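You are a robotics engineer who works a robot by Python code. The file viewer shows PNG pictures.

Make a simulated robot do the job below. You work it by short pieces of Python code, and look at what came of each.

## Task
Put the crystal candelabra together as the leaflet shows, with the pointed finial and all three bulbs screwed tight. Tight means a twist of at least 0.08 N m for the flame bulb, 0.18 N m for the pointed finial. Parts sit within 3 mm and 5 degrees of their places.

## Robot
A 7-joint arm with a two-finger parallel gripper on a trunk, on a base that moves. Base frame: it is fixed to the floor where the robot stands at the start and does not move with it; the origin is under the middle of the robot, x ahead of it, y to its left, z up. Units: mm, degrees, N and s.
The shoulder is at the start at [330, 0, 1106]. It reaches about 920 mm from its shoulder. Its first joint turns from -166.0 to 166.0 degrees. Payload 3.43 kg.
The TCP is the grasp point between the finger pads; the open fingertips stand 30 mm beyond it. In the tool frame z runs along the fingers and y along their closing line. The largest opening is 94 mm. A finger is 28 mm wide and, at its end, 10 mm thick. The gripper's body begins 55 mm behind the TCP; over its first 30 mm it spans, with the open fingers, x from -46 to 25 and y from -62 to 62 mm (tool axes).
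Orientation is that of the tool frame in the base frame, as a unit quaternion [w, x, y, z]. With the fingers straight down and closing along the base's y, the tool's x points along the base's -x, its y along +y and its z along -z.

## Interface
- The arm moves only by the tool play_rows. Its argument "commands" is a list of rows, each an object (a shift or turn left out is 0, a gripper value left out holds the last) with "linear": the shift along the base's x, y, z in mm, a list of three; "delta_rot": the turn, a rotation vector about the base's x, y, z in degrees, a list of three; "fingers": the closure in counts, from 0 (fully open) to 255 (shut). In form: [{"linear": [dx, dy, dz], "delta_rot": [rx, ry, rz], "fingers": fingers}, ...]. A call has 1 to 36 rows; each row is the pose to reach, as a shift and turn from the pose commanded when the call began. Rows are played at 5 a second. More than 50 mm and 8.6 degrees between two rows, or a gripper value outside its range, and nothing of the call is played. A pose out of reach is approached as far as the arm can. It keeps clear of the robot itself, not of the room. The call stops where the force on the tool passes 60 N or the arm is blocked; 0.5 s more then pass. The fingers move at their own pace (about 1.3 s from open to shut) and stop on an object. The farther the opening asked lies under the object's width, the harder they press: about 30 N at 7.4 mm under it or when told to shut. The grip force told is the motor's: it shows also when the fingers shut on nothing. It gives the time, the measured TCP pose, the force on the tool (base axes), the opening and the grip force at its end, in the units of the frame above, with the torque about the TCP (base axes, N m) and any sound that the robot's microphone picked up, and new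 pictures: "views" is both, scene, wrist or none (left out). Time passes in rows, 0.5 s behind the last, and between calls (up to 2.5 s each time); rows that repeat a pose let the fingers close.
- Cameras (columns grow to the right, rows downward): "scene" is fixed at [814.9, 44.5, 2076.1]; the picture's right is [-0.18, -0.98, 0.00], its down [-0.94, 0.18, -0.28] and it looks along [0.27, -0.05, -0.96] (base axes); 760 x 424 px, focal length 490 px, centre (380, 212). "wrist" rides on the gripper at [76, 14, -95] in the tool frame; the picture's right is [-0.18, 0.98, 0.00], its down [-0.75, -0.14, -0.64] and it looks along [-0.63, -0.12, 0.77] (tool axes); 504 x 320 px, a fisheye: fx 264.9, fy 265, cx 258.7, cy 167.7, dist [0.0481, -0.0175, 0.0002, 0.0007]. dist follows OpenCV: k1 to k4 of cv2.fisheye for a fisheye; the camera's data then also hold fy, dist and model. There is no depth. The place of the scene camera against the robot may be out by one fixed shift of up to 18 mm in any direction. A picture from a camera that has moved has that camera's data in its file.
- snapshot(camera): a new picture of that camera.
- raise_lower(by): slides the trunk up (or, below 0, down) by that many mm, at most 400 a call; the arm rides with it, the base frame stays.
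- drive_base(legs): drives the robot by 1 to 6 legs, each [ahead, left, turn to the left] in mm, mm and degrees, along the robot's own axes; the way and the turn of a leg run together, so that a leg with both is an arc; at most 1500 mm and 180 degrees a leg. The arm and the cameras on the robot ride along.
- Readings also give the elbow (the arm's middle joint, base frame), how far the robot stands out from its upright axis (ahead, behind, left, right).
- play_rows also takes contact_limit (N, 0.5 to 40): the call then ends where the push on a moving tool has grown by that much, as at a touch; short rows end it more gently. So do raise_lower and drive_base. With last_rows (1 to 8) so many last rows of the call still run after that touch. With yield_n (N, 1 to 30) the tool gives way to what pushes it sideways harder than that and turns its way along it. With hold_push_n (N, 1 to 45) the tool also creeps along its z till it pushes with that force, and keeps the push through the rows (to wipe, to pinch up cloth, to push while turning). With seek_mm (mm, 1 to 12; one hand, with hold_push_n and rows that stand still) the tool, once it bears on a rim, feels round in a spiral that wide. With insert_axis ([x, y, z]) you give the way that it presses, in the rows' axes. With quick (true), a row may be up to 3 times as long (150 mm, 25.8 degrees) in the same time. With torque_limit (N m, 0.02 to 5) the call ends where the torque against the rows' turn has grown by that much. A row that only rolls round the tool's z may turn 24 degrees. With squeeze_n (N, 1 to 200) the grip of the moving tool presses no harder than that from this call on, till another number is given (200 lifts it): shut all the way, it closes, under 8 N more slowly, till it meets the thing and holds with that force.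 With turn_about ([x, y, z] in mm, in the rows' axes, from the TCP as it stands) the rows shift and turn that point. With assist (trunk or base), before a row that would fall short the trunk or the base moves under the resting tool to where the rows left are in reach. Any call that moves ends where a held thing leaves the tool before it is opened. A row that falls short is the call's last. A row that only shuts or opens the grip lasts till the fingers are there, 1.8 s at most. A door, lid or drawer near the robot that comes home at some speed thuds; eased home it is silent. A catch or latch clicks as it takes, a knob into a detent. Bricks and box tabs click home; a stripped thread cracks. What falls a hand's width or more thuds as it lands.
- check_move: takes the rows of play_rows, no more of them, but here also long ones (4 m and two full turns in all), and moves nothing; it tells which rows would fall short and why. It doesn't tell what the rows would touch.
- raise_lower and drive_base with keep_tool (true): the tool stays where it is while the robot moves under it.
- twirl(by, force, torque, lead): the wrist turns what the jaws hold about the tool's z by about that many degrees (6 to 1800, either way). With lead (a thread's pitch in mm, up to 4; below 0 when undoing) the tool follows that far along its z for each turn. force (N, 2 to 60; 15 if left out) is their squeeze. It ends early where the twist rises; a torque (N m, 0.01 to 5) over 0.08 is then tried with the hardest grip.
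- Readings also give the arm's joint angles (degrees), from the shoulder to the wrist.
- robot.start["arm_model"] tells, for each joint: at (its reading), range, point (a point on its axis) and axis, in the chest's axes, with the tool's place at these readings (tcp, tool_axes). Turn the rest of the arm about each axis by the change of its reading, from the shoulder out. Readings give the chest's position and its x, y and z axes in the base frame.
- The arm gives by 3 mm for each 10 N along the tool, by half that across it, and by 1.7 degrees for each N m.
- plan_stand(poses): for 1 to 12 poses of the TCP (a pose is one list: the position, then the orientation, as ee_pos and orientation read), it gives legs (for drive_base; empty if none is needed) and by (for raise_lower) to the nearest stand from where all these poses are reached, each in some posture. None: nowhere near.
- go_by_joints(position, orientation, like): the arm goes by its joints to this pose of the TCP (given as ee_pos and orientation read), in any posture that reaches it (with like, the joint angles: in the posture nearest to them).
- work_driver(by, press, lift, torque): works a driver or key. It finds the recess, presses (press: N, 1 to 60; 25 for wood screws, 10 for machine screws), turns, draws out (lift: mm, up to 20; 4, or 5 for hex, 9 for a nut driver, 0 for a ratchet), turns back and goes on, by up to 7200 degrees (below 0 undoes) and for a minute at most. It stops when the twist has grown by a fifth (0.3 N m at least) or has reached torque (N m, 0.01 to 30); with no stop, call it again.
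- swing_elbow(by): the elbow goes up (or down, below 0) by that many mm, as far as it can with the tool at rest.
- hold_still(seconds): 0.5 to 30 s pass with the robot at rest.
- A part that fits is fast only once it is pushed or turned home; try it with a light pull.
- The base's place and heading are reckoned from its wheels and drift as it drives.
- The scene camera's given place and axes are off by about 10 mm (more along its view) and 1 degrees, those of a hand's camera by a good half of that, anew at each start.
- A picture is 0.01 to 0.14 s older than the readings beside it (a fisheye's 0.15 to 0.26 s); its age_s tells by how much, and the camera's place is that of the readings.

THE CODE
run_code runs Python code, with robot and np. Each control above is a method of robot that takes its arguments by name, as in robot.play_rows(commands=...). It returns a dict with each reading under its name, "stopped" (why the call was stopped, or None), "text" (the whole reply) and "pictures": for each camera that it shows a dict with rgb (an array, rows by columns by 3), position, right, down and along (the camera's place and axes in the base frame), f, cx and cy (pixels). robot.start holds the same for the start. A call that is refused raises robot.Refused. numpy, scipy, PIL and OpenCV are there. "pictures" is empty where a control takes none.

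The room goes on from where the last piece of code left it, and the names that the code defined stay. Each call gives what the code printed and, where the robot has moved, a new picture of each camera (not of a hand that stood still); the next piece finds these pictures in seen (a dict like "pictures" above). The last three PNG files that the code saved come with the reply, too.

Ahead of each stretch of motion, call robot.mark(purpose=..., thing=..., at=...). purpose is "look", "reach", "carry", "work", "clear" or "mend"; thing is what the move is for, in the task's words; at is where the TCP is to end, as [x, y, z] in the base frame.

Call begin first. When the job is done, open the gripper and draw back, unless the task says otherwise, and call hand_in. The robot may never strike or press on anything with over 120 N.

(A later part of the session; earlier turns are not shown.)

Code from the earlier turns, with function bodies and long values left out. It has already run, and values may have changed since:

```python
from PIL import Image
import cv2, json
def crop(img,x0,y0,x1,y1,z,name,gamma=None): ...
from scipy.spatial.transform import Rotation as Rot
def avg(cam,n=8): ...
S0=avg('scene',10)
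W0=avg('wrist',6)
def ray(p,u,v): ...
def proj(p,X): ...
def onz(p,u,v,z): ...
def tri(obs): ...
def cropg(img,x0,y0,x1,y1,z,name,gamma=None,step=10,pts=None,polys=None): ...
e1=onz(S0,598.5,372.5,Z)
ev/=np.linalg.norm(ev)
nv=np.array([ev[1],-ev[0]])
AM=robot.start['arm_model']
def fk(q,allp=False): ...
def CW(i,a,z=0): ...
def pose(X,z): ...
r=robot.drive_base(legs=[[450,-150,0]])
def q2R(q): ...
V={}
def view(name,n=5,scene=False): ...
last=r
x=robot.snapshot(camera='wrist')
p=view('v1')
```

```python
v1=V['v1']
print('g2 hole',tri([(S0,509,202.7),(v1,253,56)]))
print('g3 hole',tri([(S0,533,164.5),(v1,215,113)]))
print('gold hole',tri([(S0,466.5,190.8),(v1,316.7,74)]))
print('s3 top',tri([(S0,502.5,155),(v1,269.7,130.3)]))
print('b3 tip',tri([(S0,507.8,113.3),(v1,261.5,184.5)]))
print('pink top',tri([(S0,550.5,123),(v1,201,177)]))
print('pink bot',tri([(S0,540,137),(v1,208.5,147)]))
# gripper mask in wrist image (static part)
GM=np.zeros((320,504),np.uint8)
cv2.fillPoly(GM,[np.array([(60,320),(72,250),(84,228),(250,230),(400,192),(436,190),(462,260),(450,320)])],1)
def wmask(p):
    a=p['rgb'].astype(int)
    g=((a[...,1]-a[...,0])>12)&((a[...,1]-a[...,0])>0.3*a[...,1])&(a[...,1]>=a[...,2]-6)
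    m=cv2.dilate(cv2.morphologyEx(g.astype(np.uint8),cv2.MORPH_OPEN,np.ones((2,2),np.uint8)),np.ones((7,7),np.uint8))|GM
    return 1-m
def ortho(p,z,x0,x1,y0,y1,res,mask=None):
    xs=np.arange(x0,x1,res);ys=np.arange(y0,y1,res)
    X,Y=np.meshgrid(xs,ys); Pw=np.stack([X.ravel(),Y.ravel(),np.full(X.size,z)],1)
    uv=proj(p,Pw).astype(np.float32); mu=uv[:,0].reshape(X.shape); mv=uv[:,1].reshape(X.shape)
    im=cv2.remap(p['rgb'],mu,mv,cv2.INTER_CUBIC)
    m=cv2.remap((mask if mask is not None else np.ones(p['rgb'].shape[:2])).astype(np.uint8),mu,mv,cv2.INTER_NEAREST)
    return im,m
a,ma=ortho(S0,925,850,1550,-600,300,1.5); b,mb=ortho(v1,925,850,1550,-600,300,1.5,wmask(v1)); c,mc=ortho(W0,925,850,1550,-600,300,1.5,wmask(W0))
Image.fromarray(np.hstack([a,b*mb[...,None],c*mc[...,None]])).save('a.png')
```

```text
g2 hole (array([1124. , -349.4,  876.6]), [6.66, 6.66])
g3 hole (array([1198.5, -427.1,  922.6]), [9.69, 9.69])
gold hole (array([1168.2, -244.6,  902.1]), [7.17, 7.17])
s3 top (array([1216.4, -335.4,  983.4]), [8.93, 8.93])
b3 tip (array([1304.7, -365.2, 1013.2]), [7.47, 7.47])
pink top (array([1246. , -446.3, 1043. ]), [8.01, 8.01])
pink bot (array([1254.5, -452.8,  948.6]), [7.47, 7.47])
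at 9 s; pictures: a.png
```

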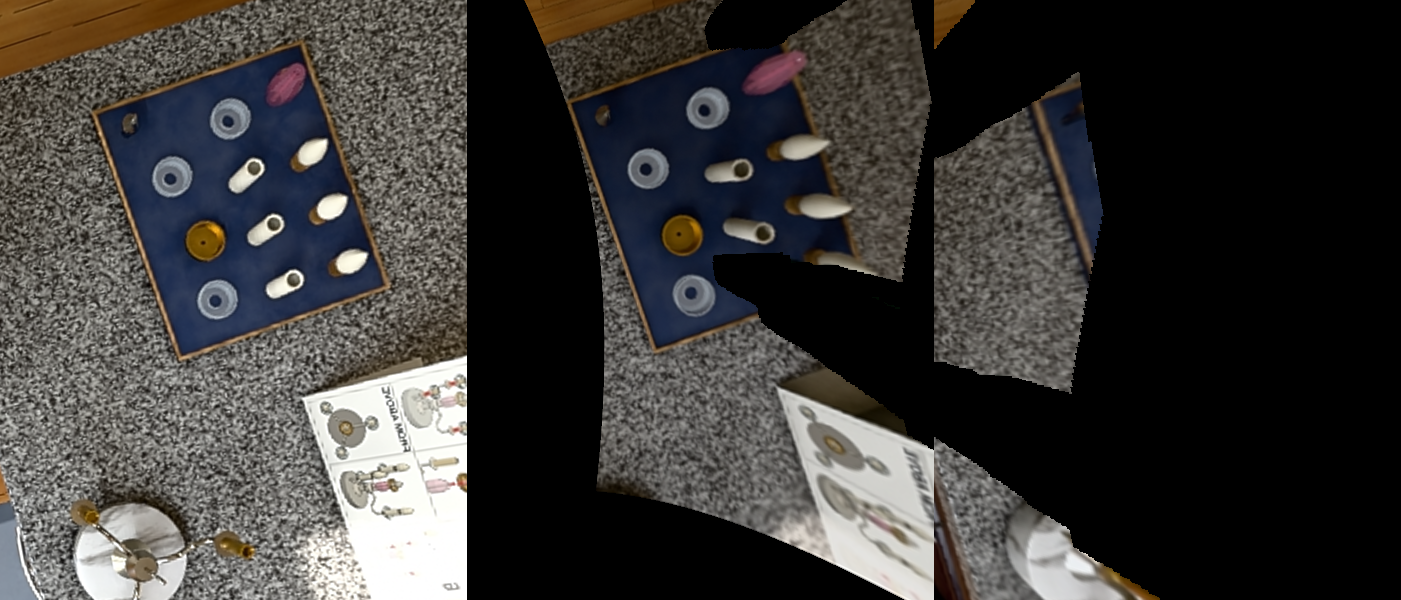

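```python
R0=np.diag([-1.,1,-1])
def Ryaw(y): return Rot.from_euler('z',y,degrees=True).as_matrix()@R0
def cur():
    return np.array(last['ee_pos'],float), q2R(last['orientation'])
def yawof(R): return np.degrees(np.arctan2(-R[1,0],-R[0,0]))
def W2C(w): return int(round(np.clip(255*(1-w/94.1),0,255)))
def mkrows(wps,Rend=None,fingers=None,vmax=42,amax=16,blend=40,rot_span=(0,1),f_span=(0,0.7),minrows=2):
    p0,Rc=cur(); pts=[p0]+[np.array(w,float) for w in wps]
    path=[pts[0]]
    for i in range(1,len(pts)-1):
        a,b,c=pts[i-1],pts[i],pts[i+1]; la=np.linalg.norm(b-a); lc=np.linalg.norm(c-b)
        bl=blend[i-1] if hasattr(blend,'__len__') else blend
        bi,bo=bl if hasattr(bl,'__len__') else (bl,bl)
        s=b+(a-b)/la*min(bi,la*(1 if i==1 else .5)); e=b+(c-b)/lc*min(bo,lc*(1 if i==len(pts)-2 else .5))
        for t in np.linspace(0,1,20): path.append((1-t)**2*s+2*t*(1-t)*b+t*t*e)
    path.append(pts[-1]); path=np.array(path)
    sl=np.r_[0,np.cumsum(np.linalg.norm(np.diff(path,axis=0),axis=1))]; L=max(sl[-1],1e-6)
    rv=np.degrees(Rot.from_matrix(Rend@Rc.T).as_rotvec()) if Rend is not None else np.zeros(3)
    vp=min(vmax,np.sqrt(L*amax)); ta=vp/amax; T=L/vp+ta; fa=ta/T
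    n=max(minrows,int(np.ceil(T)))
    def prof(u):
        v=1/(1-fa)
        return 0.5*v*u*u/fa if u<fa else (1-0.5*v*(1-u)**2/fa if u>1-fa else v*(u-fa/2))
    while True:
        ss=np.array([prof((k+1)/n) for k in range(n)])
        rs=np.clip((ss-rot_span[0])/(rot_span[1]-rot_span[0]),0,1)
        if np.max(np.diff(np.r_[0,rs]))*np.linalg.norm(rv)<8.3: break
        n+=1
    rows=[]
    for s_,r_ in zip(ss,rs):
        p=np.array([np.interp(s_*L,sl,path[:,j]) for j in range(3)])
        row={'linear':[round(float(x),2) for x in p-p0],'delta_rot':[round(float(x),3) for x in rv*r_]}
        if fingers is not None and s_>=f_span[0]: row['fingers']=fingers
        rows.append(row)
    return rows
LOG=[]
def brief(r):
    R=q2R(r['orientation'])
    print('t',r['t'],'pos',r['ee_pos'],'yaw %.1f'%yawof(R),'tilt',np.round(np.degrees(R[:2,2]),2).tolist(),'F',r['force'],'T',r['torque'],'w',r['gripper_width'],'ff',r['finger_force'],'| stop:',r['stopped'])
    print('   q',r['joint angles'],'elbow',r['elbow'],'chest',r['chest position'],'base',r['robot x, y, heading'])
    std={'stopped','text','t','ee_pos','orientation','force','torque','gripper_width','finger_force','joint angles','elbow','trunk travel left (down, up)','robot x, y, heading','stands out','chest position','chest axes','pictures'}
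    for k in r:
        if k not in std: print('   ',k,':',r[k])
def play(rows,**kw):
    global last
    last=robot.play_rows(commands=rows,**kw); LOG.append({k:v for k,v in last.items() if k!='pictures'}); brief(last); return last
def vert(p,u,v,xy):
    o,d=ray(p,u,v); t=(np.array(xy[:2])-o[:2])@d[:2]/(d[:2]@d[:2]); X=o+t*d; return X
for z in (915,925,935):
    B=onz(v1,208.5,147,z); print(B,vert(v1,201,177,B)); B=onz(v1,260.5,155,z); print('  b3',B,vert(v1,261.5,184.5,B))
rows=mkrows([[1266,-466,1110]],Ryaw(-40),W2C(70))
print(len(rows),robot.check_move(commands=rows)['text'])
```

```text
[1280.  -473.1  915. ] [1280.  -473.1 1004.8]
  b3 [1321.  -375.3  915. ] [1321.2 -374.  1001.7]
[1273.5 -469.4  925. ] [1273.5 -469.4 1012.7]
  b3 [1313.5 -373.9  925. ] [1313.8 -372.6 1009.7]
[1267.  -465.7  935. ] [1267.  -465.7 1020.6]
  b3 [1306.1 -372.4  935. ] [1306.3 -371.2 1017.6]
10 every row is in reach
at 9 s; pictures: scene, wrist
```

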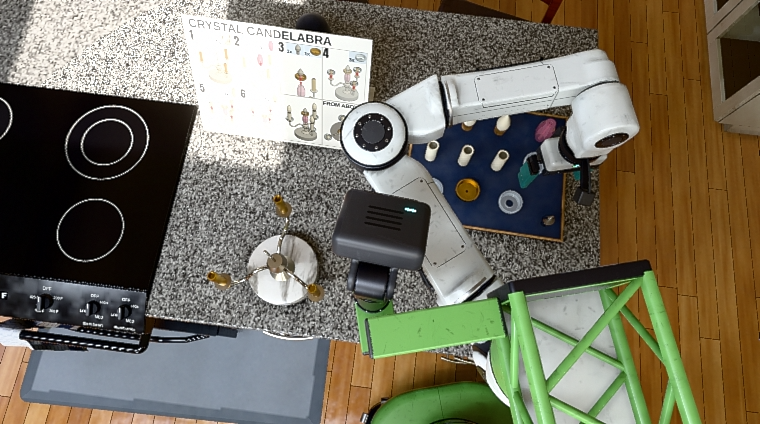

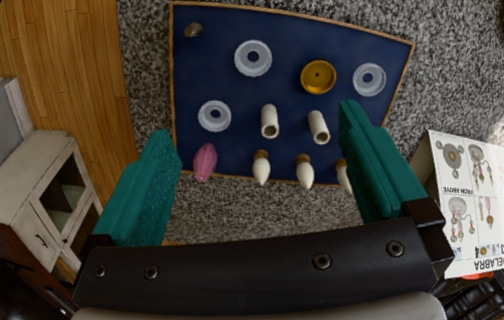

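```python
robot.mark(purpose='reach',thing='pink crystal',at=[1272,-468,1085])
play(mkrows([[1272,-468,1085]],Ryaw(-40),W2C(70)))
p=view('v2'); S2=avg('scene',4)
cropg(p['rgb'],0,0,504,320,3,'a.png',step=20,gamma=0.8)
```

```text
t 11.3 pos [1272.6, -468.8, 1086.4] yaw -40.0 tilt [-0.14, 0.29] F [-0.2, 0.4, 0.3] T [0.03, 0.0, -0.01] w 69.9 ff 0.1 | stop: None
   q [-4.9, 83.0, 92.8, 66.4, -84.6, -85.1, -22.9] elbow [1147.2, -166.6, 1327.6] chest [779.5, -153.4, 1373.9] base [450.6, -149.9, -0.8]
    joints allow a turn about the tool's z of : [190.0, -150.0]
at 11 s; pictures: scene, wrist, a.png
```

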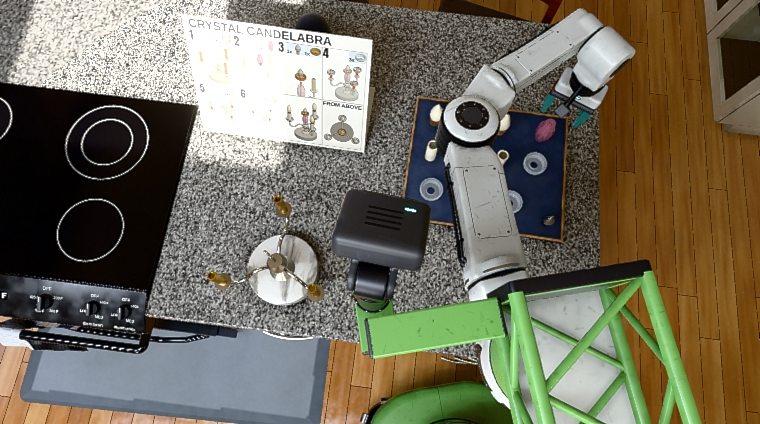

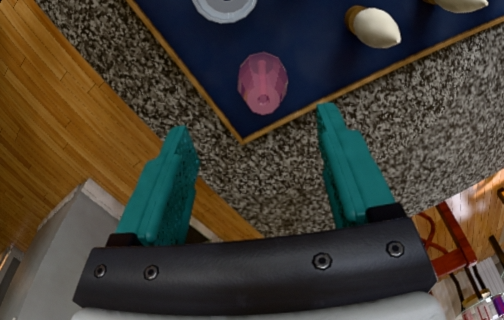

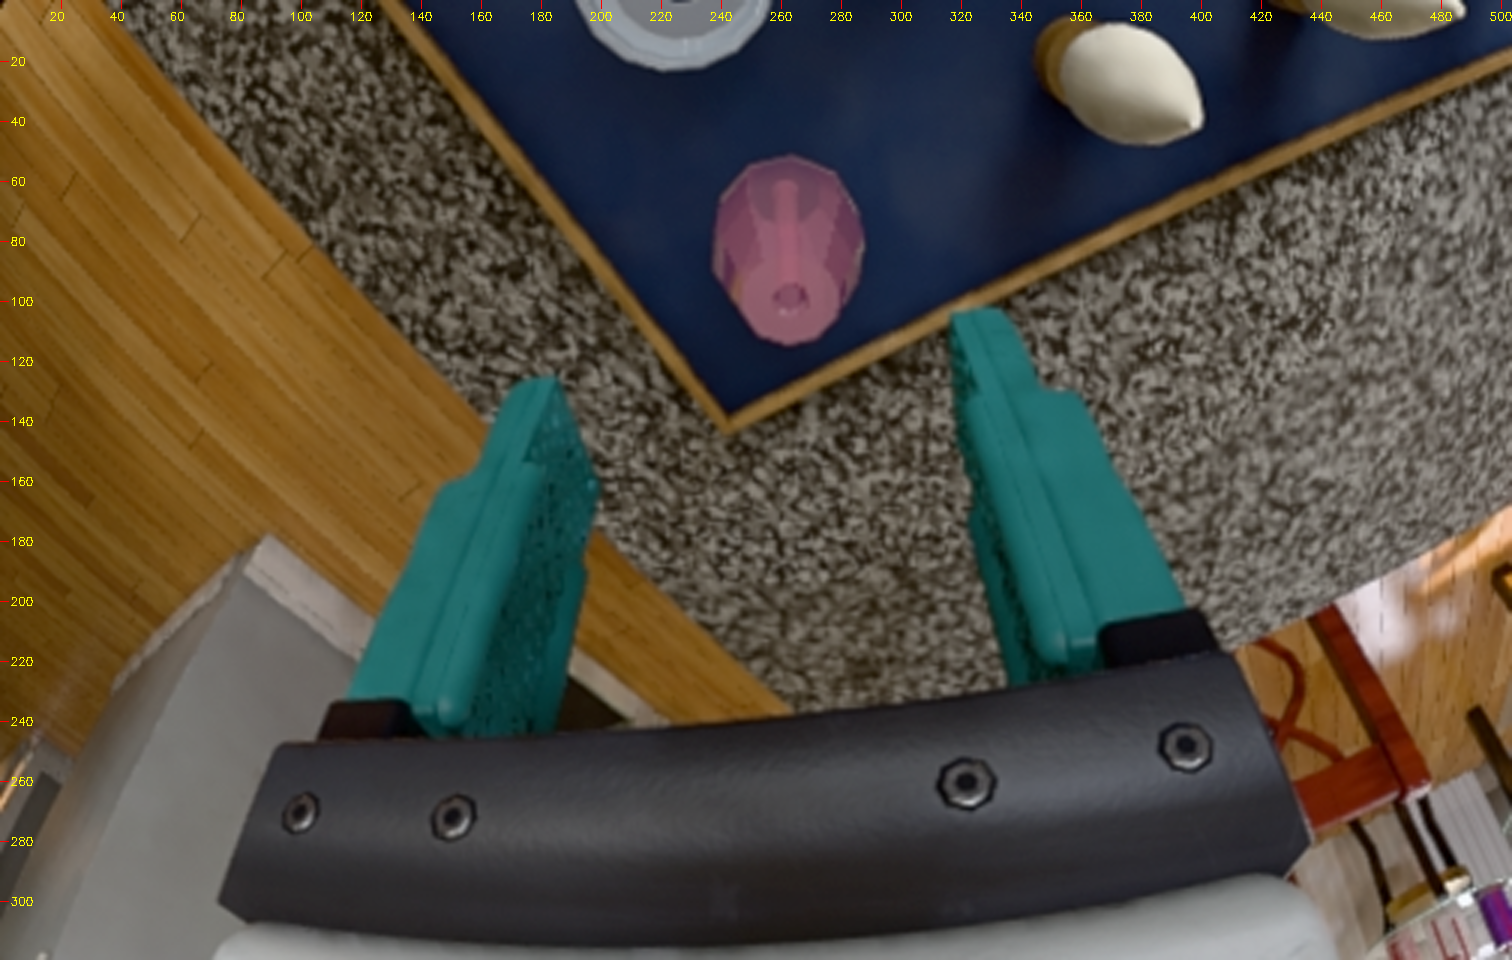

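```python
from scipy.optimize import least_squares
def camR(p):
    M=np.stack([p['right'],p['down'],p['along']],1).astype(float); U,_,Vt=np.linalg.svd(M); return U@Vt
def mkcam(p,pos,R):
    c=dict(p); c['position']=pos; c['right'],c['down'],c['along']=R[:,0],R[:,1],R[:,2]; return c
for n in ('v1','v2'):
    p=V[n]; Rt=q2R(p['rd']['orientation']); print(Rt.T@(p['position']-np.array(p['rd']['ee_pos'])), np.round(Rt.T@camR(p),4).tolist())
Rt=q2R(robot.start['orientation']); print(Rt.T@(W0['position']-np.array(robot.start['ee_pos'])),np.round(Rt.T@camR(W0),4).tolist())
Rt=np.array(AM['tool_axes']).T; Rt=np.array(robot.start['chest axes']).T@Rt
HE_R=Rt.T@camR(W0); HE_t=Rt.T@(W0['position']-np.array(robot.start['ee_pos'])); print(HE_t)
def fingerpolys(c,w):
    out=[]
    for s in (1,-1):
        y=s*w/2
        out.append(proj(c,[[14,y,-20],[14,y,0],[14,y,30],[-14,y,30],[-14,y,0],[-14,y,-20]]))
        out.append(proj(c,[[14,y,30],[14,y+s*10,30],[14,y+s*10,10]]))
    return out
ct=mkcam(W0,HE_t,HE_R)
cropg(W0['rgb'],110,85,400,250,5,'a.png',polys=fingerpolys(ct,94.1),gamma=.7)
cropg(V['v2']['rgb'],110,45,400,250,5,'b.png',polys=fingerpolys(ct,69.9),gamma=.8)
cropg(V['v2']['rgb'],225,40,300,150,10,'c.png')
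```

```text
[ 76.9  14.2 -96.7] [[-0.1843, -0.754, -0.6305], [0.9829, -0.1413, -0.1182], [0.0, -0.6414, 0.7672]]
[ 78.1  15.1 -95.1] [[-0.1855, -0.7533, -0.631], [0.9826, -0.1427, -0.1185], [-0.0007, -0.642, 0.7667]]
[ 76.3  15.4 -94.8] [[-0.1854, -0.7532, -0.6311], [0.9827, -0.1423, -0.1187], [-0.0004, -0.6422, 0.7666]]
[ 76.3  15.4 -94.8]
at 11 s; pictures: a.png, b.png, c.png
```

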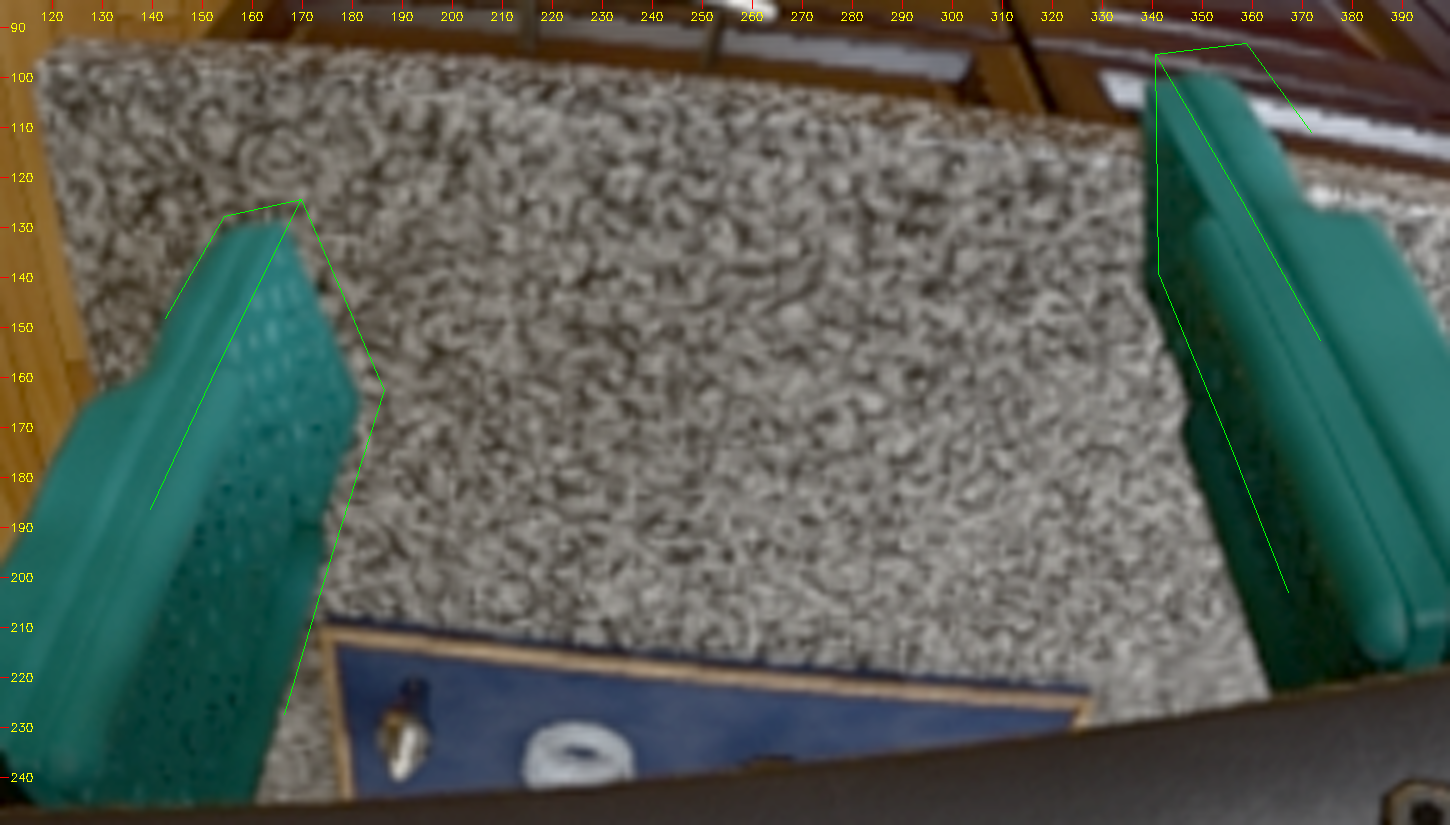

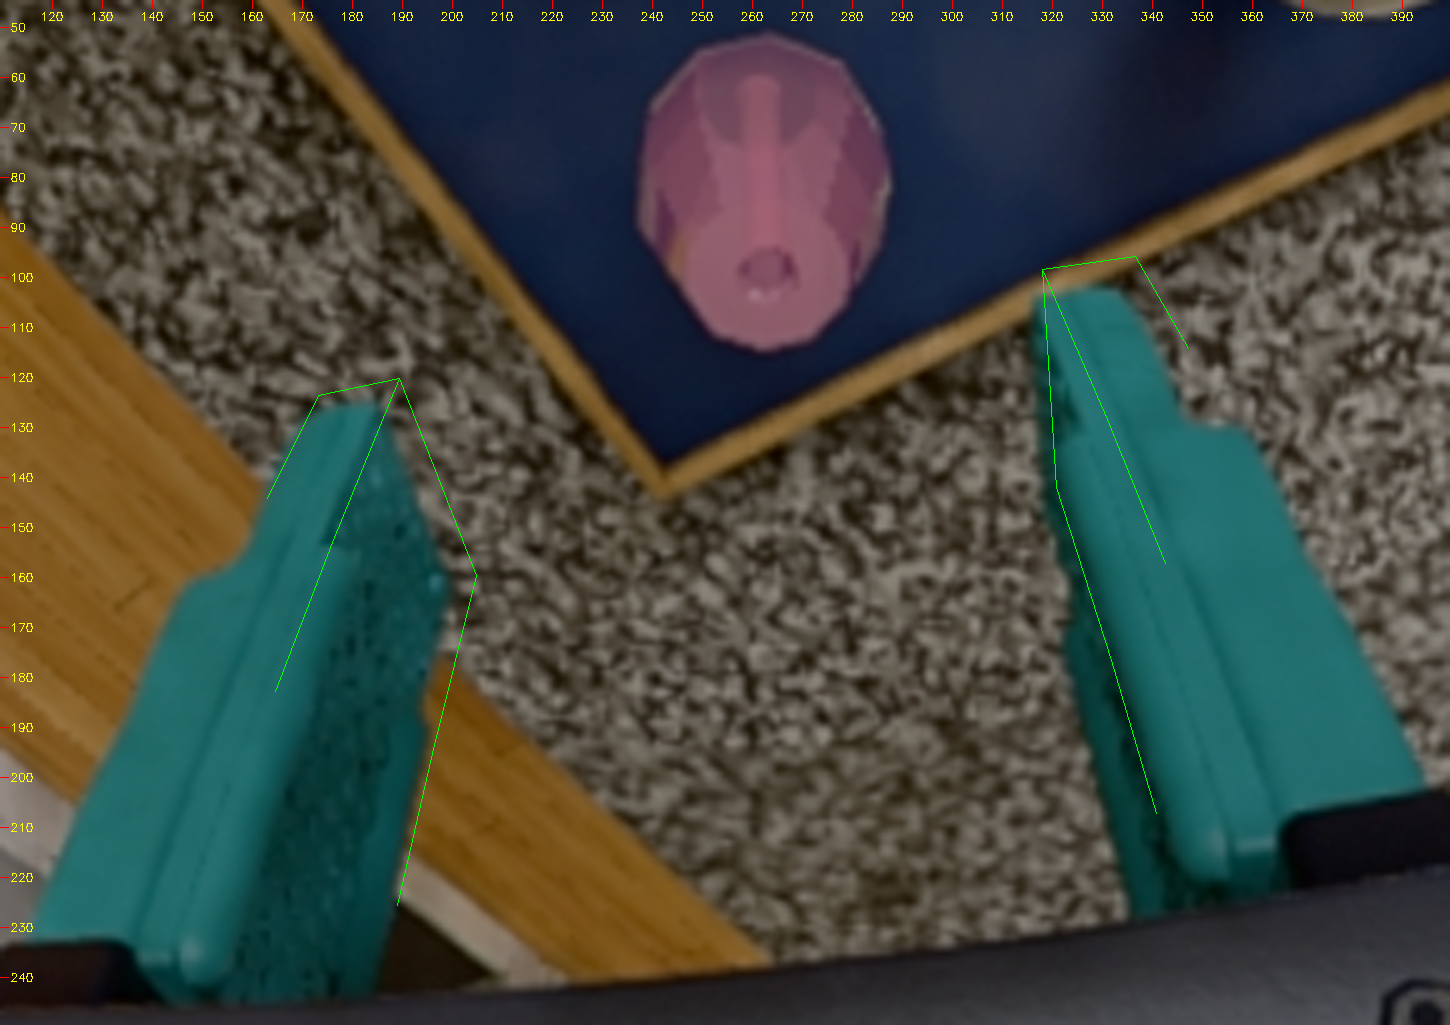

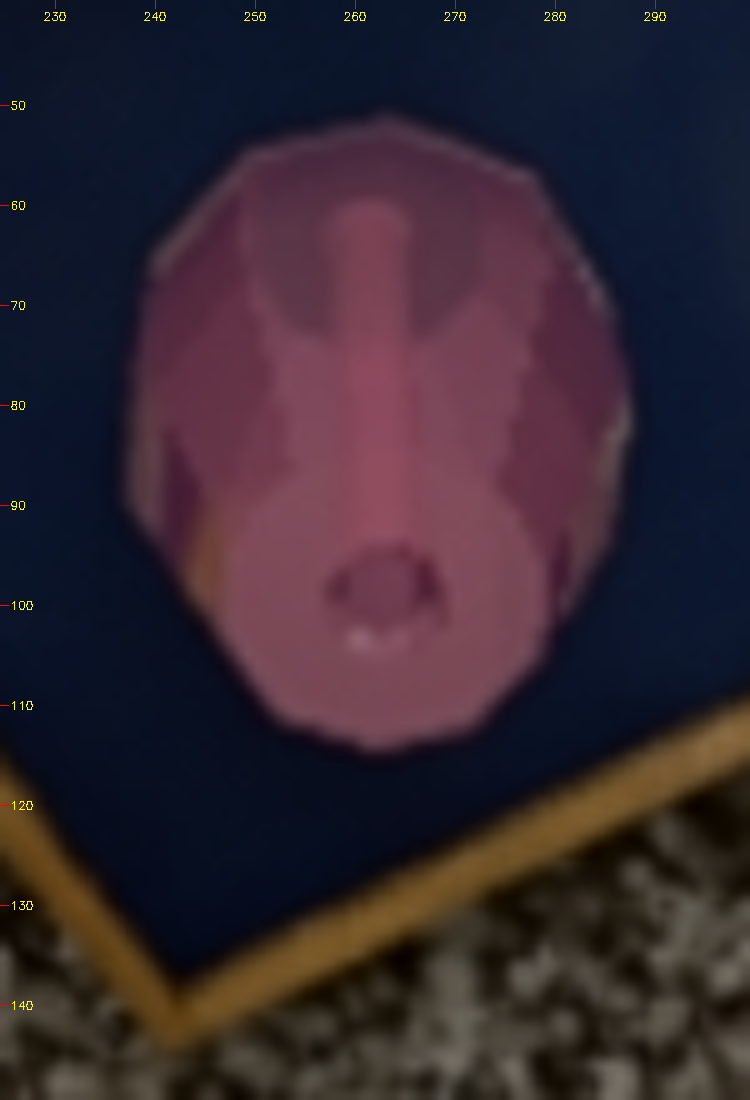

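```python
HE_t=np.array([76.6,14.6,-95.3])
def ia(X):
    X=np.atleast_2d(X); return (X[:,:2]-e1[:2])@nv,(X[:,:2]-e1[:2])@ev
W0['rd']={k:v for k,v in robot.start.items() if k!='pictures'}; V['v0']=W0
def toolpose(p):
    R=camR(p)@HE_R.T; t1=np.array(p['position'])-R@HE_t; t2=np.array(p['rd']['ee_pos']); return (t1+t2)/2,R
CAL={'he':np.zeros(6),'sc':np.zeros(6),'pl':np.array([922.,0,0]),'pv':{}}
def rv2R(v): return Rot.from_rotvec(np.radians(v)).as_matrix()
def tpose(n,C=None):
    C=C or CAL; p=V[n]
    if 'tp' not in p: p['tp']=toolpose(p)
    t,R=p['tp']; d=C['pv'].get(n,np.zeros(6)); return t+d[:3],rv2R(d[3:])@R
def ctool(C=None):
    C=C or CAL; return mkcam(W0,HE_t+C['he'][:3],rv2R(C['he'][3:])@HE_R)
SR0=camR(S0)
def cam(n,C=None):
    C=C or CAL
    if n=='S': return mkcam(S0,S0['position']+C['sc'][:3],rv2R(C['sc'][3:])@SR0)
    t,R=tpose(n,C); return mkcam(V[n],t+R@(HE_t+C['he'][:3]),R@rv2R(C['he'][3:])@HE_R)
def dirs(p,uv):
    uv=np.atleast_2d(uv)
    if p.get('model')=='fisheye':
        xd=(uv[:,0]-p['cx'])/p['f']; yd=(uv[:,1]-p['cy'])/p['fy']; rd=np.maximum(np.hypot(xd,yd),1e-9); th=rd.copy(); k=p['dist']
        for i in range(12): th=rd/(1+k[0]*th**2+k[1]*th**4+k[2]*th**6+k[3]*th**8)
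        d=np.stack([np.sin(th)*xd/rd,np.sin(th)*yd/rd,np.cos(th)],1)
    else:
        d=np.stack([(uv[:,0]-p['cx'])/p['f'],(uv[:,1]-p['cy'])/p['f'],np.ones(len(uv))],1); d/=np.linalg.norm(d,axis=1)[:,None]
    return d@np.stack([p['right'],p['down'],p['along']])
def onplane(p,uv,pl):
    d=dirs(p,uv); o=np.array(p['position']); nrm=np.array([-np.radians(pl[1]),-np.radians(pl[2]),1]); p0=np.array([1150,-100,pl[0]])
    return o+d*(((p0-o)@nrm)/(d@nrm))[:,None]
def granite_ok(X):
    i,a=ia(X)
    ok=(i>15)&(a>10)&(a<1010)&(i<800)
    ok&=~((i>265)&(i<640)&(a>55)&(a<505))
    ok&=~((i>440)&(a>540))
    return ok
def greymask(p):
    a=cv2.blur(p['rgb'].astype(np.float32),(5,5)); sat=(a.max(2)-a.min(2))/(a.max(2)+5); return (sat<0.33).astype(np.uint8)
def match(n1,n2,search=8,res=1.5,half=14,thr=0.55):
    z=CAL['pl'][0]; x0,x1,y0,y1=650,1600,-700,600; ims=[]
    for n in (n1,n2):
        c=cam(n); m=greymask(c)
        if n!='S': m=m&wmask(c)
        im,mm=ortho(c,z,x0,x1,y0,y1,res,m); g=cv2.cvtColor(im,cv2.COLOR_RGB2GRAY).astype(np.float32)
        g=cv2.GaussianBlur(g,(0,0),0.9)-cv2.GaussianBlur(g,(0,0),4); g/=np.sqrt(cv2.GaussianBlur(g*g,(0,0),6))+3
        ims.append((g,cv2.blur(mm.astype(np.float32),(2*half+1,)*2),c))
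    (g1,m1,c1),(g2,m2,c2)=ims; s=int(search/res)+1; out=[]
    for r in range(half+s,g1.shape[0]-half-s,half+4):
        for c in range(half+s,g1.shape[1]-half-s,half+4):
            if m1[r,c]<.93 or m2[r,c]<.93: continue
            X=np.array([x0+c*res,y0+r*res,z])
            if not granite_ok(X)[0]: continue
            cc=cv2.matchTemplate(g2[r-half-s:r+half+s+1,c-half-s:c+half+s+1],g1[r-half:r+half+1,c-half:c+half+1],cv2.TM_CCOEFF_NORMED)
            j,i=np.unravel_index(cc.argmax(),cc.shape)
            if cc[j,i]<thr or min(i,j)==0 or i==cc.shape[1]-1 or j==cc.shape[0]-1: continue
            dx=i-s+0.5*(cc[j,i-1]-cc[j,i+1])/(cc[j,i-1]-2*cc[j,i]+cc[j,i+1]); dy=j-s+0.5*(cc[j-1,i]-cc[j+1,i])/(cc[j-1,i]-2*cc[j,i]+cc[j+1,i])
            out.append(np.r_[proj(c1,X)[0],proj(c2,X+[dx*res,dy*res,0])[0],dx*res,dy*res,cc[j,i]])
    out=np.array(out).reshape(-1,7)
    if len(out): print(n1,n2,len(out),'shift',np.median(out[:,4:6],0),'sd',out[:,4:6].std(0),'cc %.2f'%out[:,6].mean())
    else: print(n1,n2,'none')
    return out
M={}
for a,b in (('v1','S'),('v2','S'),('v2','v1'),('v0','S')): M[a,b]=match(a,b,search=35)
```

```text
v1 S 116 shift [-10.7  18.2] sd [1.  0.7] cc 0.89
v2 S 37 shift [-15.3  17.6] sd [1.  0.7] cc 0.94
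v2 v1 24 shift [-4.6 -0.3] sd [0.3 0.5] cc 0.85
v0 S 163 shift [-3.  18.8] sd [7.6 6.6] cc 0.83
at 11 s; pictures: none, as the robot has not moved
```

```python
FING=[(94.1,-1,1,166.3,129),(94.1,-1,-1,181.7,165),(94.1,1,1,338.3,100.5),(94.1,1,-1,338.3,143),(70.5,-1,1,184.5,125),(70.5,-1,-1,199.5,161.5),(70.5,1,1,316.2,104)]
PTS={}  # name -> list of (view,u,v)
def solve(verbose=True):
    global CAL
    names=sorted({n for k,m in M.items() if len(m) for n in k if n!='S'}|{o[0] for ob in PTS.values() for o in ob if o[0]!='S'})
    def unpack(x): return {'he':x[:6],'sc':x[6:12],'pl':x[12:15],'fg':x[15:17],'pv':{n:x[17+6*i:23+6*i] for i,n in enumerate(names)}}
    def res(x,parts=False):
        C=unpack(x); cams={n:cam(n,C) for n in names+['S']}; R={}
        R['he']=C['he']/[4,4,4,.7,.7,.7]; R['sc']=C['sc']/[15,15,20,1,1,1]; R['pl']=C['pl'][1:]/0.05; R['fg']=C['fg']/[.7,.7]
        for n in names: R['pv'+n]=C['pv'][n]/([10,10,1,.1,.1,1] if n=='v0' else [.7,.7,.7,.07,.07,.07])
        for (a,b),m in M.items():
            if not len(m): continue
            e=(onplane(cams[a],m[:,:2],C['pl'])-onplane(cams[b],m[:,2:4],C['pl']))[:,:2]
            en=np.linalg.norm(e,axis=1,keepdims=True)/0.6+1e-9
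            R[a+'-'+b]=(e/0.5*np.sqrt(np.log1p(en**2))/en).ravel()
        ct=ctool(C)
        R['fing']=np.concatenate([proj(ct,[sx*(13.5+C['fg'][0]),sy*w/2,29.7+C['fg'][1]])[0]-[u,v] for w,sy,sx,u,v in FING])/1.2
        for k,ob in PTS.items():
            X,_=tri([(cams[n],u,v) for n,u,v in ob]); R['pt'+k]=np.concatenate([proj(cams[n],X)[0]-[u,v] for n,u,v in ob])/0.5
        return R if parts else np.concatenate(list(R.values()))
    x0=np.concatenate([CAL['he'],CAL['sc'],CAL['pl'],CAL.get('fg',np.zeros(2))]+[CAL['pv'].get(n,np.zeros(6)) for n in names])
    s=least_squares(res,x0,method='lm'); old=CAL['pv']; CAL=unpack(s.x); CAL['pv']={**old,**CAL['pv']}; sd=unpack(np.sqrt(np.diag(np.linalg.inv(s.jac.T@s.jac))))
    if verbose:
        for k in ('he','sc','pl','fg'): print(k,np.round(CAL[k],2).tolist(),'+-',np.round(sd[k],2).tolist())
        for n in names: print(n,np.round(CAL['pv'][n],2).tolist())
        print({k:round(float(np.sqrt(np.mean(v**2))),2) for k,v in res(s.x,True).items() if not k.startswith('pv')})
solve(False)
for a,b in list(M): M[a,b]=match(a,b,search=5)
solve()
c1,c2,cS=cam('v1'),cam('v2'),cam('S')
print('pink top',tri([(c2,262.8,98.8),(c1,201,177),(cS,550.5,123)]),tri([(c2,262.8,98.8),(c1,201,177)]))
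print('pink bot',tri([(c2,261.2,62.8),(c1,208.5,147)]))
print('b3 tip',tri([(c2,398.5,42),(c1,261.5,184),(cS,507.8,113.8)]))
print('tray corner',tri([(c2,242,141),(c1,174.5,170),(cS,566.3,117.3)]))
```

```text
v1 S 119 shift [0. 0.] sd [0.2 0.1] cc 0.92
v2 S 39 shift [0.1 0.1] sd [0.1 0.1] cc 0.96
v2 v1 27 shift [-0.1  0.1] sd [0.1 0.1] cc 0.87
v0 S 153 shift [-0.1 -0.1] sd [0.2 0.2] cc 0.86
he [1.18, 2.2, 3.28, 0.0, -0.37, -0.52] +- [0.56, 0.42, 1.01, 0.08, 0.08, 0.21]
sc [-1.49, 7.48, -2.02, -0.92, -0.53, 0.46] +- [2.4, 2.74, 3.36, 0.1, 0.08, 0.2]
pl [912.59, -0.03, 0.01] +- [1.73, 0.04, 0.05]
fg [-0.21, -0.1] +- [0.29, 0.69]
v0 [0.77, 2.61, -0.8, -0.02, 0.01, -0.28]
v1 [0.06, -0.01, 0.3, -0.01, -0.03, 0.0]
v2 [-0.06, -0.02, 0.1, 0.02, 0.0, -0.0]
{'he': 0.56, 'sc': 0.52, 'pl': 0.4, 'fg': 0.24, 'v1-S': 0.24, 'v2-S': 0.14, 'v2-v1': 0.24, 'v0-S': 0.36, 'fing': 0.31}
pink top (array([1276.1, -464.2, 1010.5]), [0.67, 0.63, 1.11]) (array([1276.8, -464.6, 1010.2]), [0.3, 0.3])
pink bot (array([1278.1, -465.6,  921.3]), [0.24, 0.24])
b3 tip (array([1319. , -369. , 1004.4]), [0.45, 1.29, 1.03])
tray corner (array([1324. , -556.8,  916.4]), [1.66, 3.26, 1.95])
at 11 s; pictures: none, as the robot has not moved
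```

```python
def circ(c,r,R=None,n=48):
    t=np.linspace(0,2*np.pi,n+1); P=np.stack([r*np.cos(t),r*np.sin(t),0*t],1)
    if R is not None: P=P@R.T
    return P+np.array(c,float)
def tile(c,X,half,size,polys=(),gamma=None,img=None,pts=()):
    # zoomed window about world point X with world polylines
    uv=proj(c,X)[0]; hp=max(6,half*c['f']/np.linalg.norm(np.array(X)-c['position'])*1.05); z=size/(2*hp)
    A=np.array([[z,0,size/2-z*uv[0]],[0,z,size/2-z*uv[1]]]); a=c['rgb'] if img is None else img
    if gamma: a=(255*(a/255.)**gamma).astype(np.uint8)
    a=cv2.warpAffine(a,A,(size,size),flags=cv2.INTER_CUBIC)
    st=5 if hp<25 else (10 if hp<70 else 20)
    for x in range(int(uv[0]-hp)//st*st+st,int(uv[0]+hp),st):
        Xp=int(round(z*x+A[0,2])); cv2.line(a,(Xp,0),(Xp,7),(255,0,0),1); cv2.putText(a,str(x),(Xp-11,19),0,0.36,(255,255,0),1)
    for y in range(int(uv[1]-hp)//st*st+st,int(uv[1]+hp),st):
        Yp=int(round(z*y+A[1,2])); cv2.line(a,(0,Yp),(7,Yp),(255,0,0),1); cv2.putText(a,str(y),(9,Yp+4),0,0.36,(255,255,0),1)
    for P in polys:
        Q=proj(c,P)*z+A[:,2]
        for k,q_ in enumerate(Q): cv2.circle(a,tuple(int(round(v*8)) for v in q_),7,(0,255,0),-1,cv2.LINE_AA,3)
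    for P in pts:
        q_=proj(c,P)[0]*z+A[:,2]; cv2.drawMarker(a,tuple(int(round(v)) for v in q_),(0,255,255),cv2.MARKER_CROSS,10,1)
    return a
def sheet(tiles,name,cols=3):
    while len(tiles)%cols: tiles=tiles+[np.zeros_like(tiles[0])]
    Image.fromarray(np.vstack([np.hstack(tiles[i:i+cols]) for i in range(0,len(tiles),cols)])).save(name)
def lathe(xy,z0,prof): return [circ([xy[0],xy[1],z0+h],r,n=32) for r,h in prof]
xy=[1277,-465]
pl=lathe(xy,920,[(11.5,0),(19,25),(20,45),(19,65),(11.5,90),(4,90),(4,0)])
sheet([tile(c,[*xy,965],55,500,pl) for c in (c1,c2,cS)]+[tile(c,[*xy,965],55,500,[],gamma=.7) for c in (c1,c2,cS)],'a.png')
```

```text
at 11 s; pictures: a.png
```

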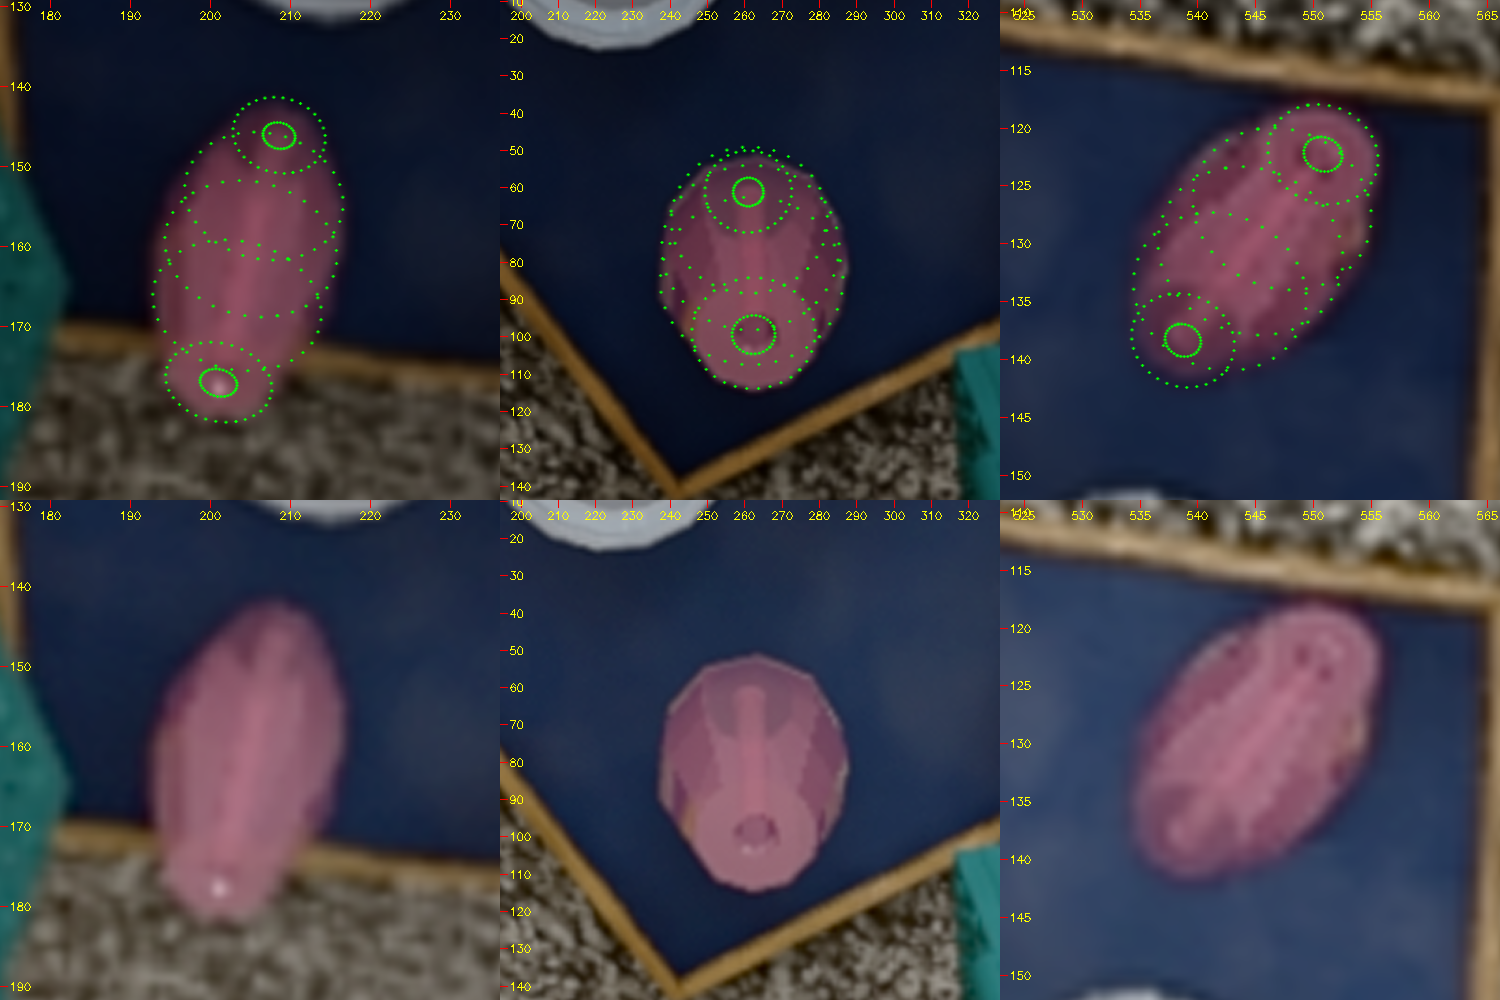

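```python
c0=cam('v0')
print('rod top',tri([(cS,264.3,250.5),(c0,475.3,255.5)]))
print('rod seat',tri([(cS,274,260.3),(c0,454,219)]))
print('pN top',tri([(cS,311.8,288),(c0,456.3,232.5)]))
print('pN seat',tri([(cS,315,292.5),(c0,441.5,202)]))
print('finial tip',tri([(cS,551.5,216.5),(c0,189.5,240.3),(c1,193,32.5)]))
cropg(S0['rgb'],200,185,330,310,9,'a.png',step=5)
```

```text
rod top (array([1049.7,  225.7, 1135.1]), [0.59, 0.59])
rod seat (array([1053.1,  225.6, 1027.7]), [1.66, 1.66])
pN top (array([ 964.9,  146.5, 1113.8]), [0.25, 0.25])
pN seat (array([ 965.8,  149.8, 1036.9]), [1.61, 1.61])
finial tip (array([1052.8, -411.6,  981.4]), [2.03, 0.83, 2.35])
at 11 s; pictures: a.png
```

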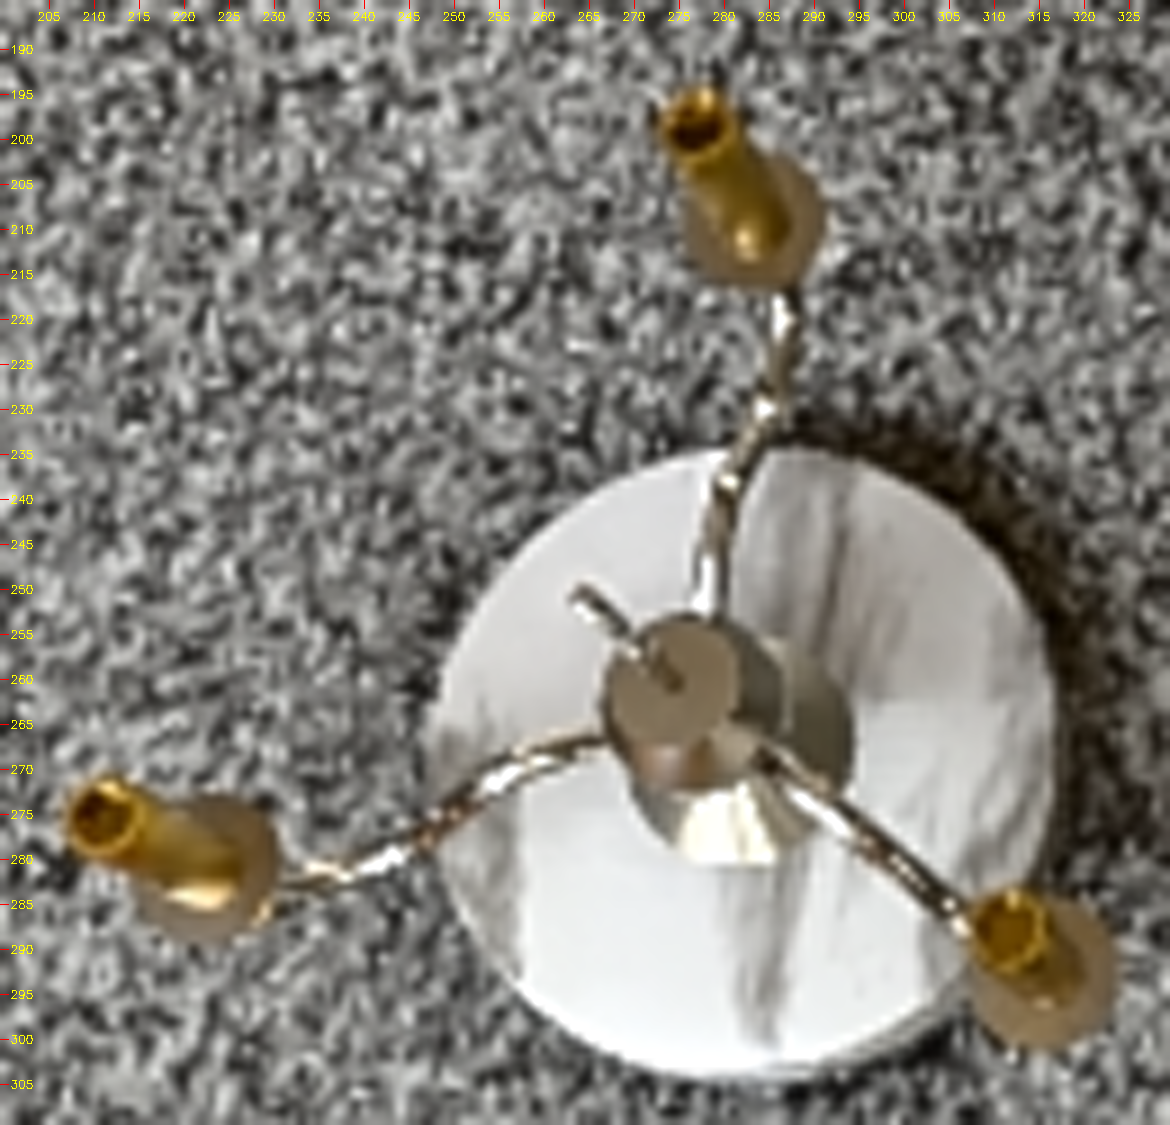

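```python
EST={}
def cur():
    if EST.get('t')==last['t']: return tpose(EST['n'])
    return np.array(last['ee_pos'],float), q2R(last['orientation'])
_view=view
def view(name,n=5):
    p=_view(name,n); EST.update(t=last['t'],n=name); t,R=tpose(name); print(name,'pose',t,'yaw %.2f'%yawof(R),'tilt',np.round(np.degrees(R[:2,2]),2).tolist(),'cam-ee',2*(t-np.array(last['ee_pos']))); return p
EST.update(t=last['t'],n='v2'); print(cur()[0])
robot.mark(purpose='reach',thing='pink crystal',at=[1277,-465,985])
play(mkrows([[1277,-465,1050],[1277,-465,985]],Ryaw(-40),amax=12,blend=15))
p=view('v3'); c3=cam('v3')
pl=lathe(xy,922,[(11.5,0),(20,45),(11.5,88),(4,88),(4,0)])
sheet([tile(c3,[*xy,975],60,700,pl),tile(c3,[*xy,975],60,700,[],gamma=.7)],'a.png',2)
```

```text
[1272.1 -468.1 1086.4]
t 13.0 pos [1277.2, -464.4, 984.5] yaw -40.1 tilt [0.07, -0.15] F [-0.5, 0.3, 0.7] T [0.03, 0.02, 0.03] w 69.9 ff 0.2 | stop: None
   q [-3.3, 74.6, 96.3, 59.4, -79.6, -76.6, -19.2] elbow [1137.8, -177.2, 1269.9] chest [779.5, -153.4, 1373.8] base [450.6, -149.9, -0.8]
    joints allow a turn about the tool's z of : [190.0, -150.0]
v3 pose [1276.9 -464.3  984. ] yaw -39.97 tilt [0.15, -0.18] cam-ee [-0.6  0.1 -1.1]
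at 13 s; pictures: scene, wrist, a.png
```

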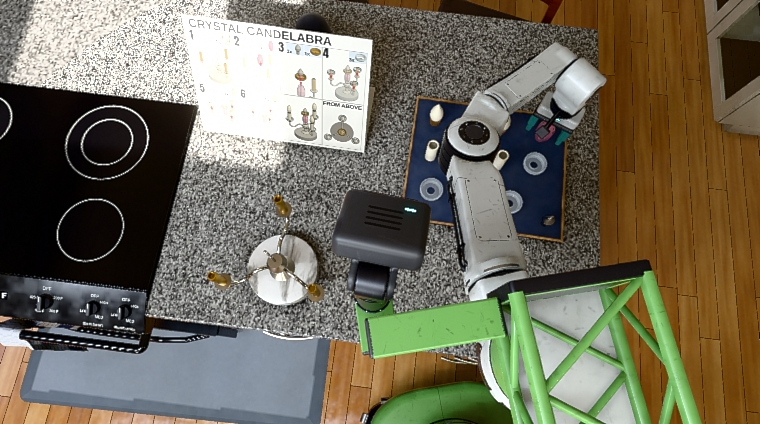

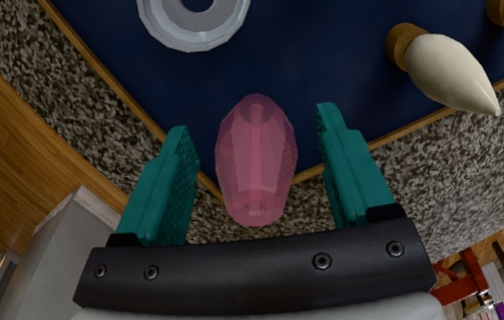

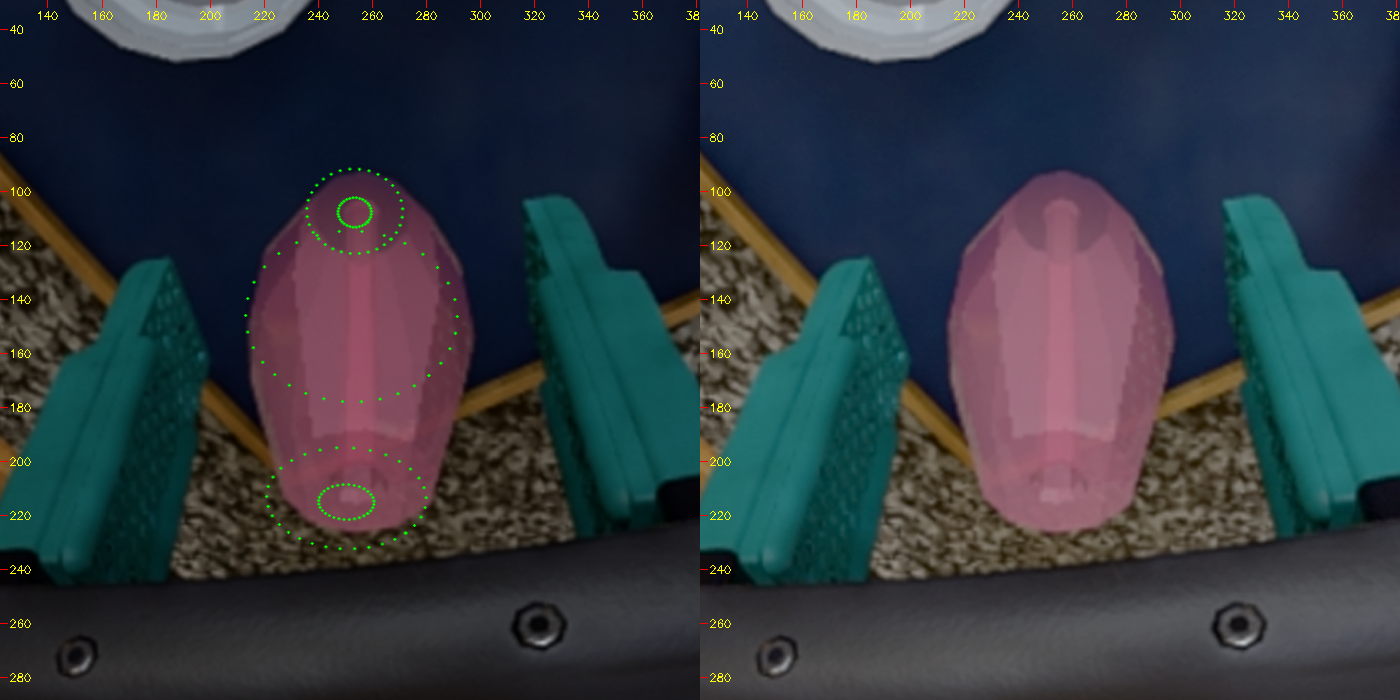

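```python
def addview(n,others=('S',),search=6,verbose=True):
    for o in others: M[n,o]=match(n,o,search=search)
    solve(verbose)
PTS['pinktop']=[('v1',201,177),('v2',262.8,98.8),('v3',254.5,208)]
PTS['pinkbot']=[('v2',261.2,62.8),('v3',256.5,108.3)]
addview('v3',('S','v2','v1'))
for k,ob in PTS.items(): print(k,tri([(cam(n),u,v) for n,u,v in ob]))
print(cur())
cropg(V['v3']['rgb'],205,85,305,235,8,'a.png',gamma=.8)
```

```text
v3 S 10 shift [-0.2 -1.2] sd [0.1 0.1] cc 0.91
v3 v2 10 shift [-0.3 -1.3] sd [0.1 0.1] cc 0.94
v3 v1 10 shift [-0.4 -1.2] sd [0.1 0.1] cc 0.82
he [1.11, 2.15, 3.34, 0.04, -0.35, -0.63] +- [0.56, 0.4, 1.01, 0.07, 0.07, 0.2]
sc [-2.35, 7.7, -1.93, -0.93, -0.53, 0.56] +- [2.33, 2.52, 2.9, 0.1, 0.08, 0.19]
pl [912.13, -0.03, 0.01] +- [1.45, 0.04, 0.05]
fg [-0.21, -0.1] +- [0.29, 0.69]
v0 [0.17, 2.28, -0.95, 0.02, -0.01, -0.3]
v1 [-0.18, 0.34, 0.08, 0.03, -0.06, -0.02]
v2 [0.29, 0.52, -0.02, 0.05, -0.01, -0.02]
v3 [-0.11, -0.89, 0.4, -0.04, 0.08, 0.05]
{'he': 0.59, 'sc': 0.54, 'pl': 0.38, 'fg': 0.23, 'v1-S': 0.24, 'v2-S': 0.14, 'v2-v1': 0.24, 'v0-S': 0.36, 'v3-S': 0.19, 'v3-v2': 0.11, 'v3-v1': 0.21, 'fing': 0.31, 'ptpinktop': 1.26, 'ptpinkbot': 0.35}
pinktop (array([1278.2, -464.8, 1007.4]), [0.77, 0.21, 0.58])
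pinkbot (array([1278. , -464.6,  923.4]), [0.19, 0.19])
(array([1276.8, -465.2,  984.4]), array([[-0.8,  0.6,  0. ],
       [ 0.6,  0.8, -0. ],
       [-0. , -0. , -1. ]]))
at 13 s; pictures: a.png
```

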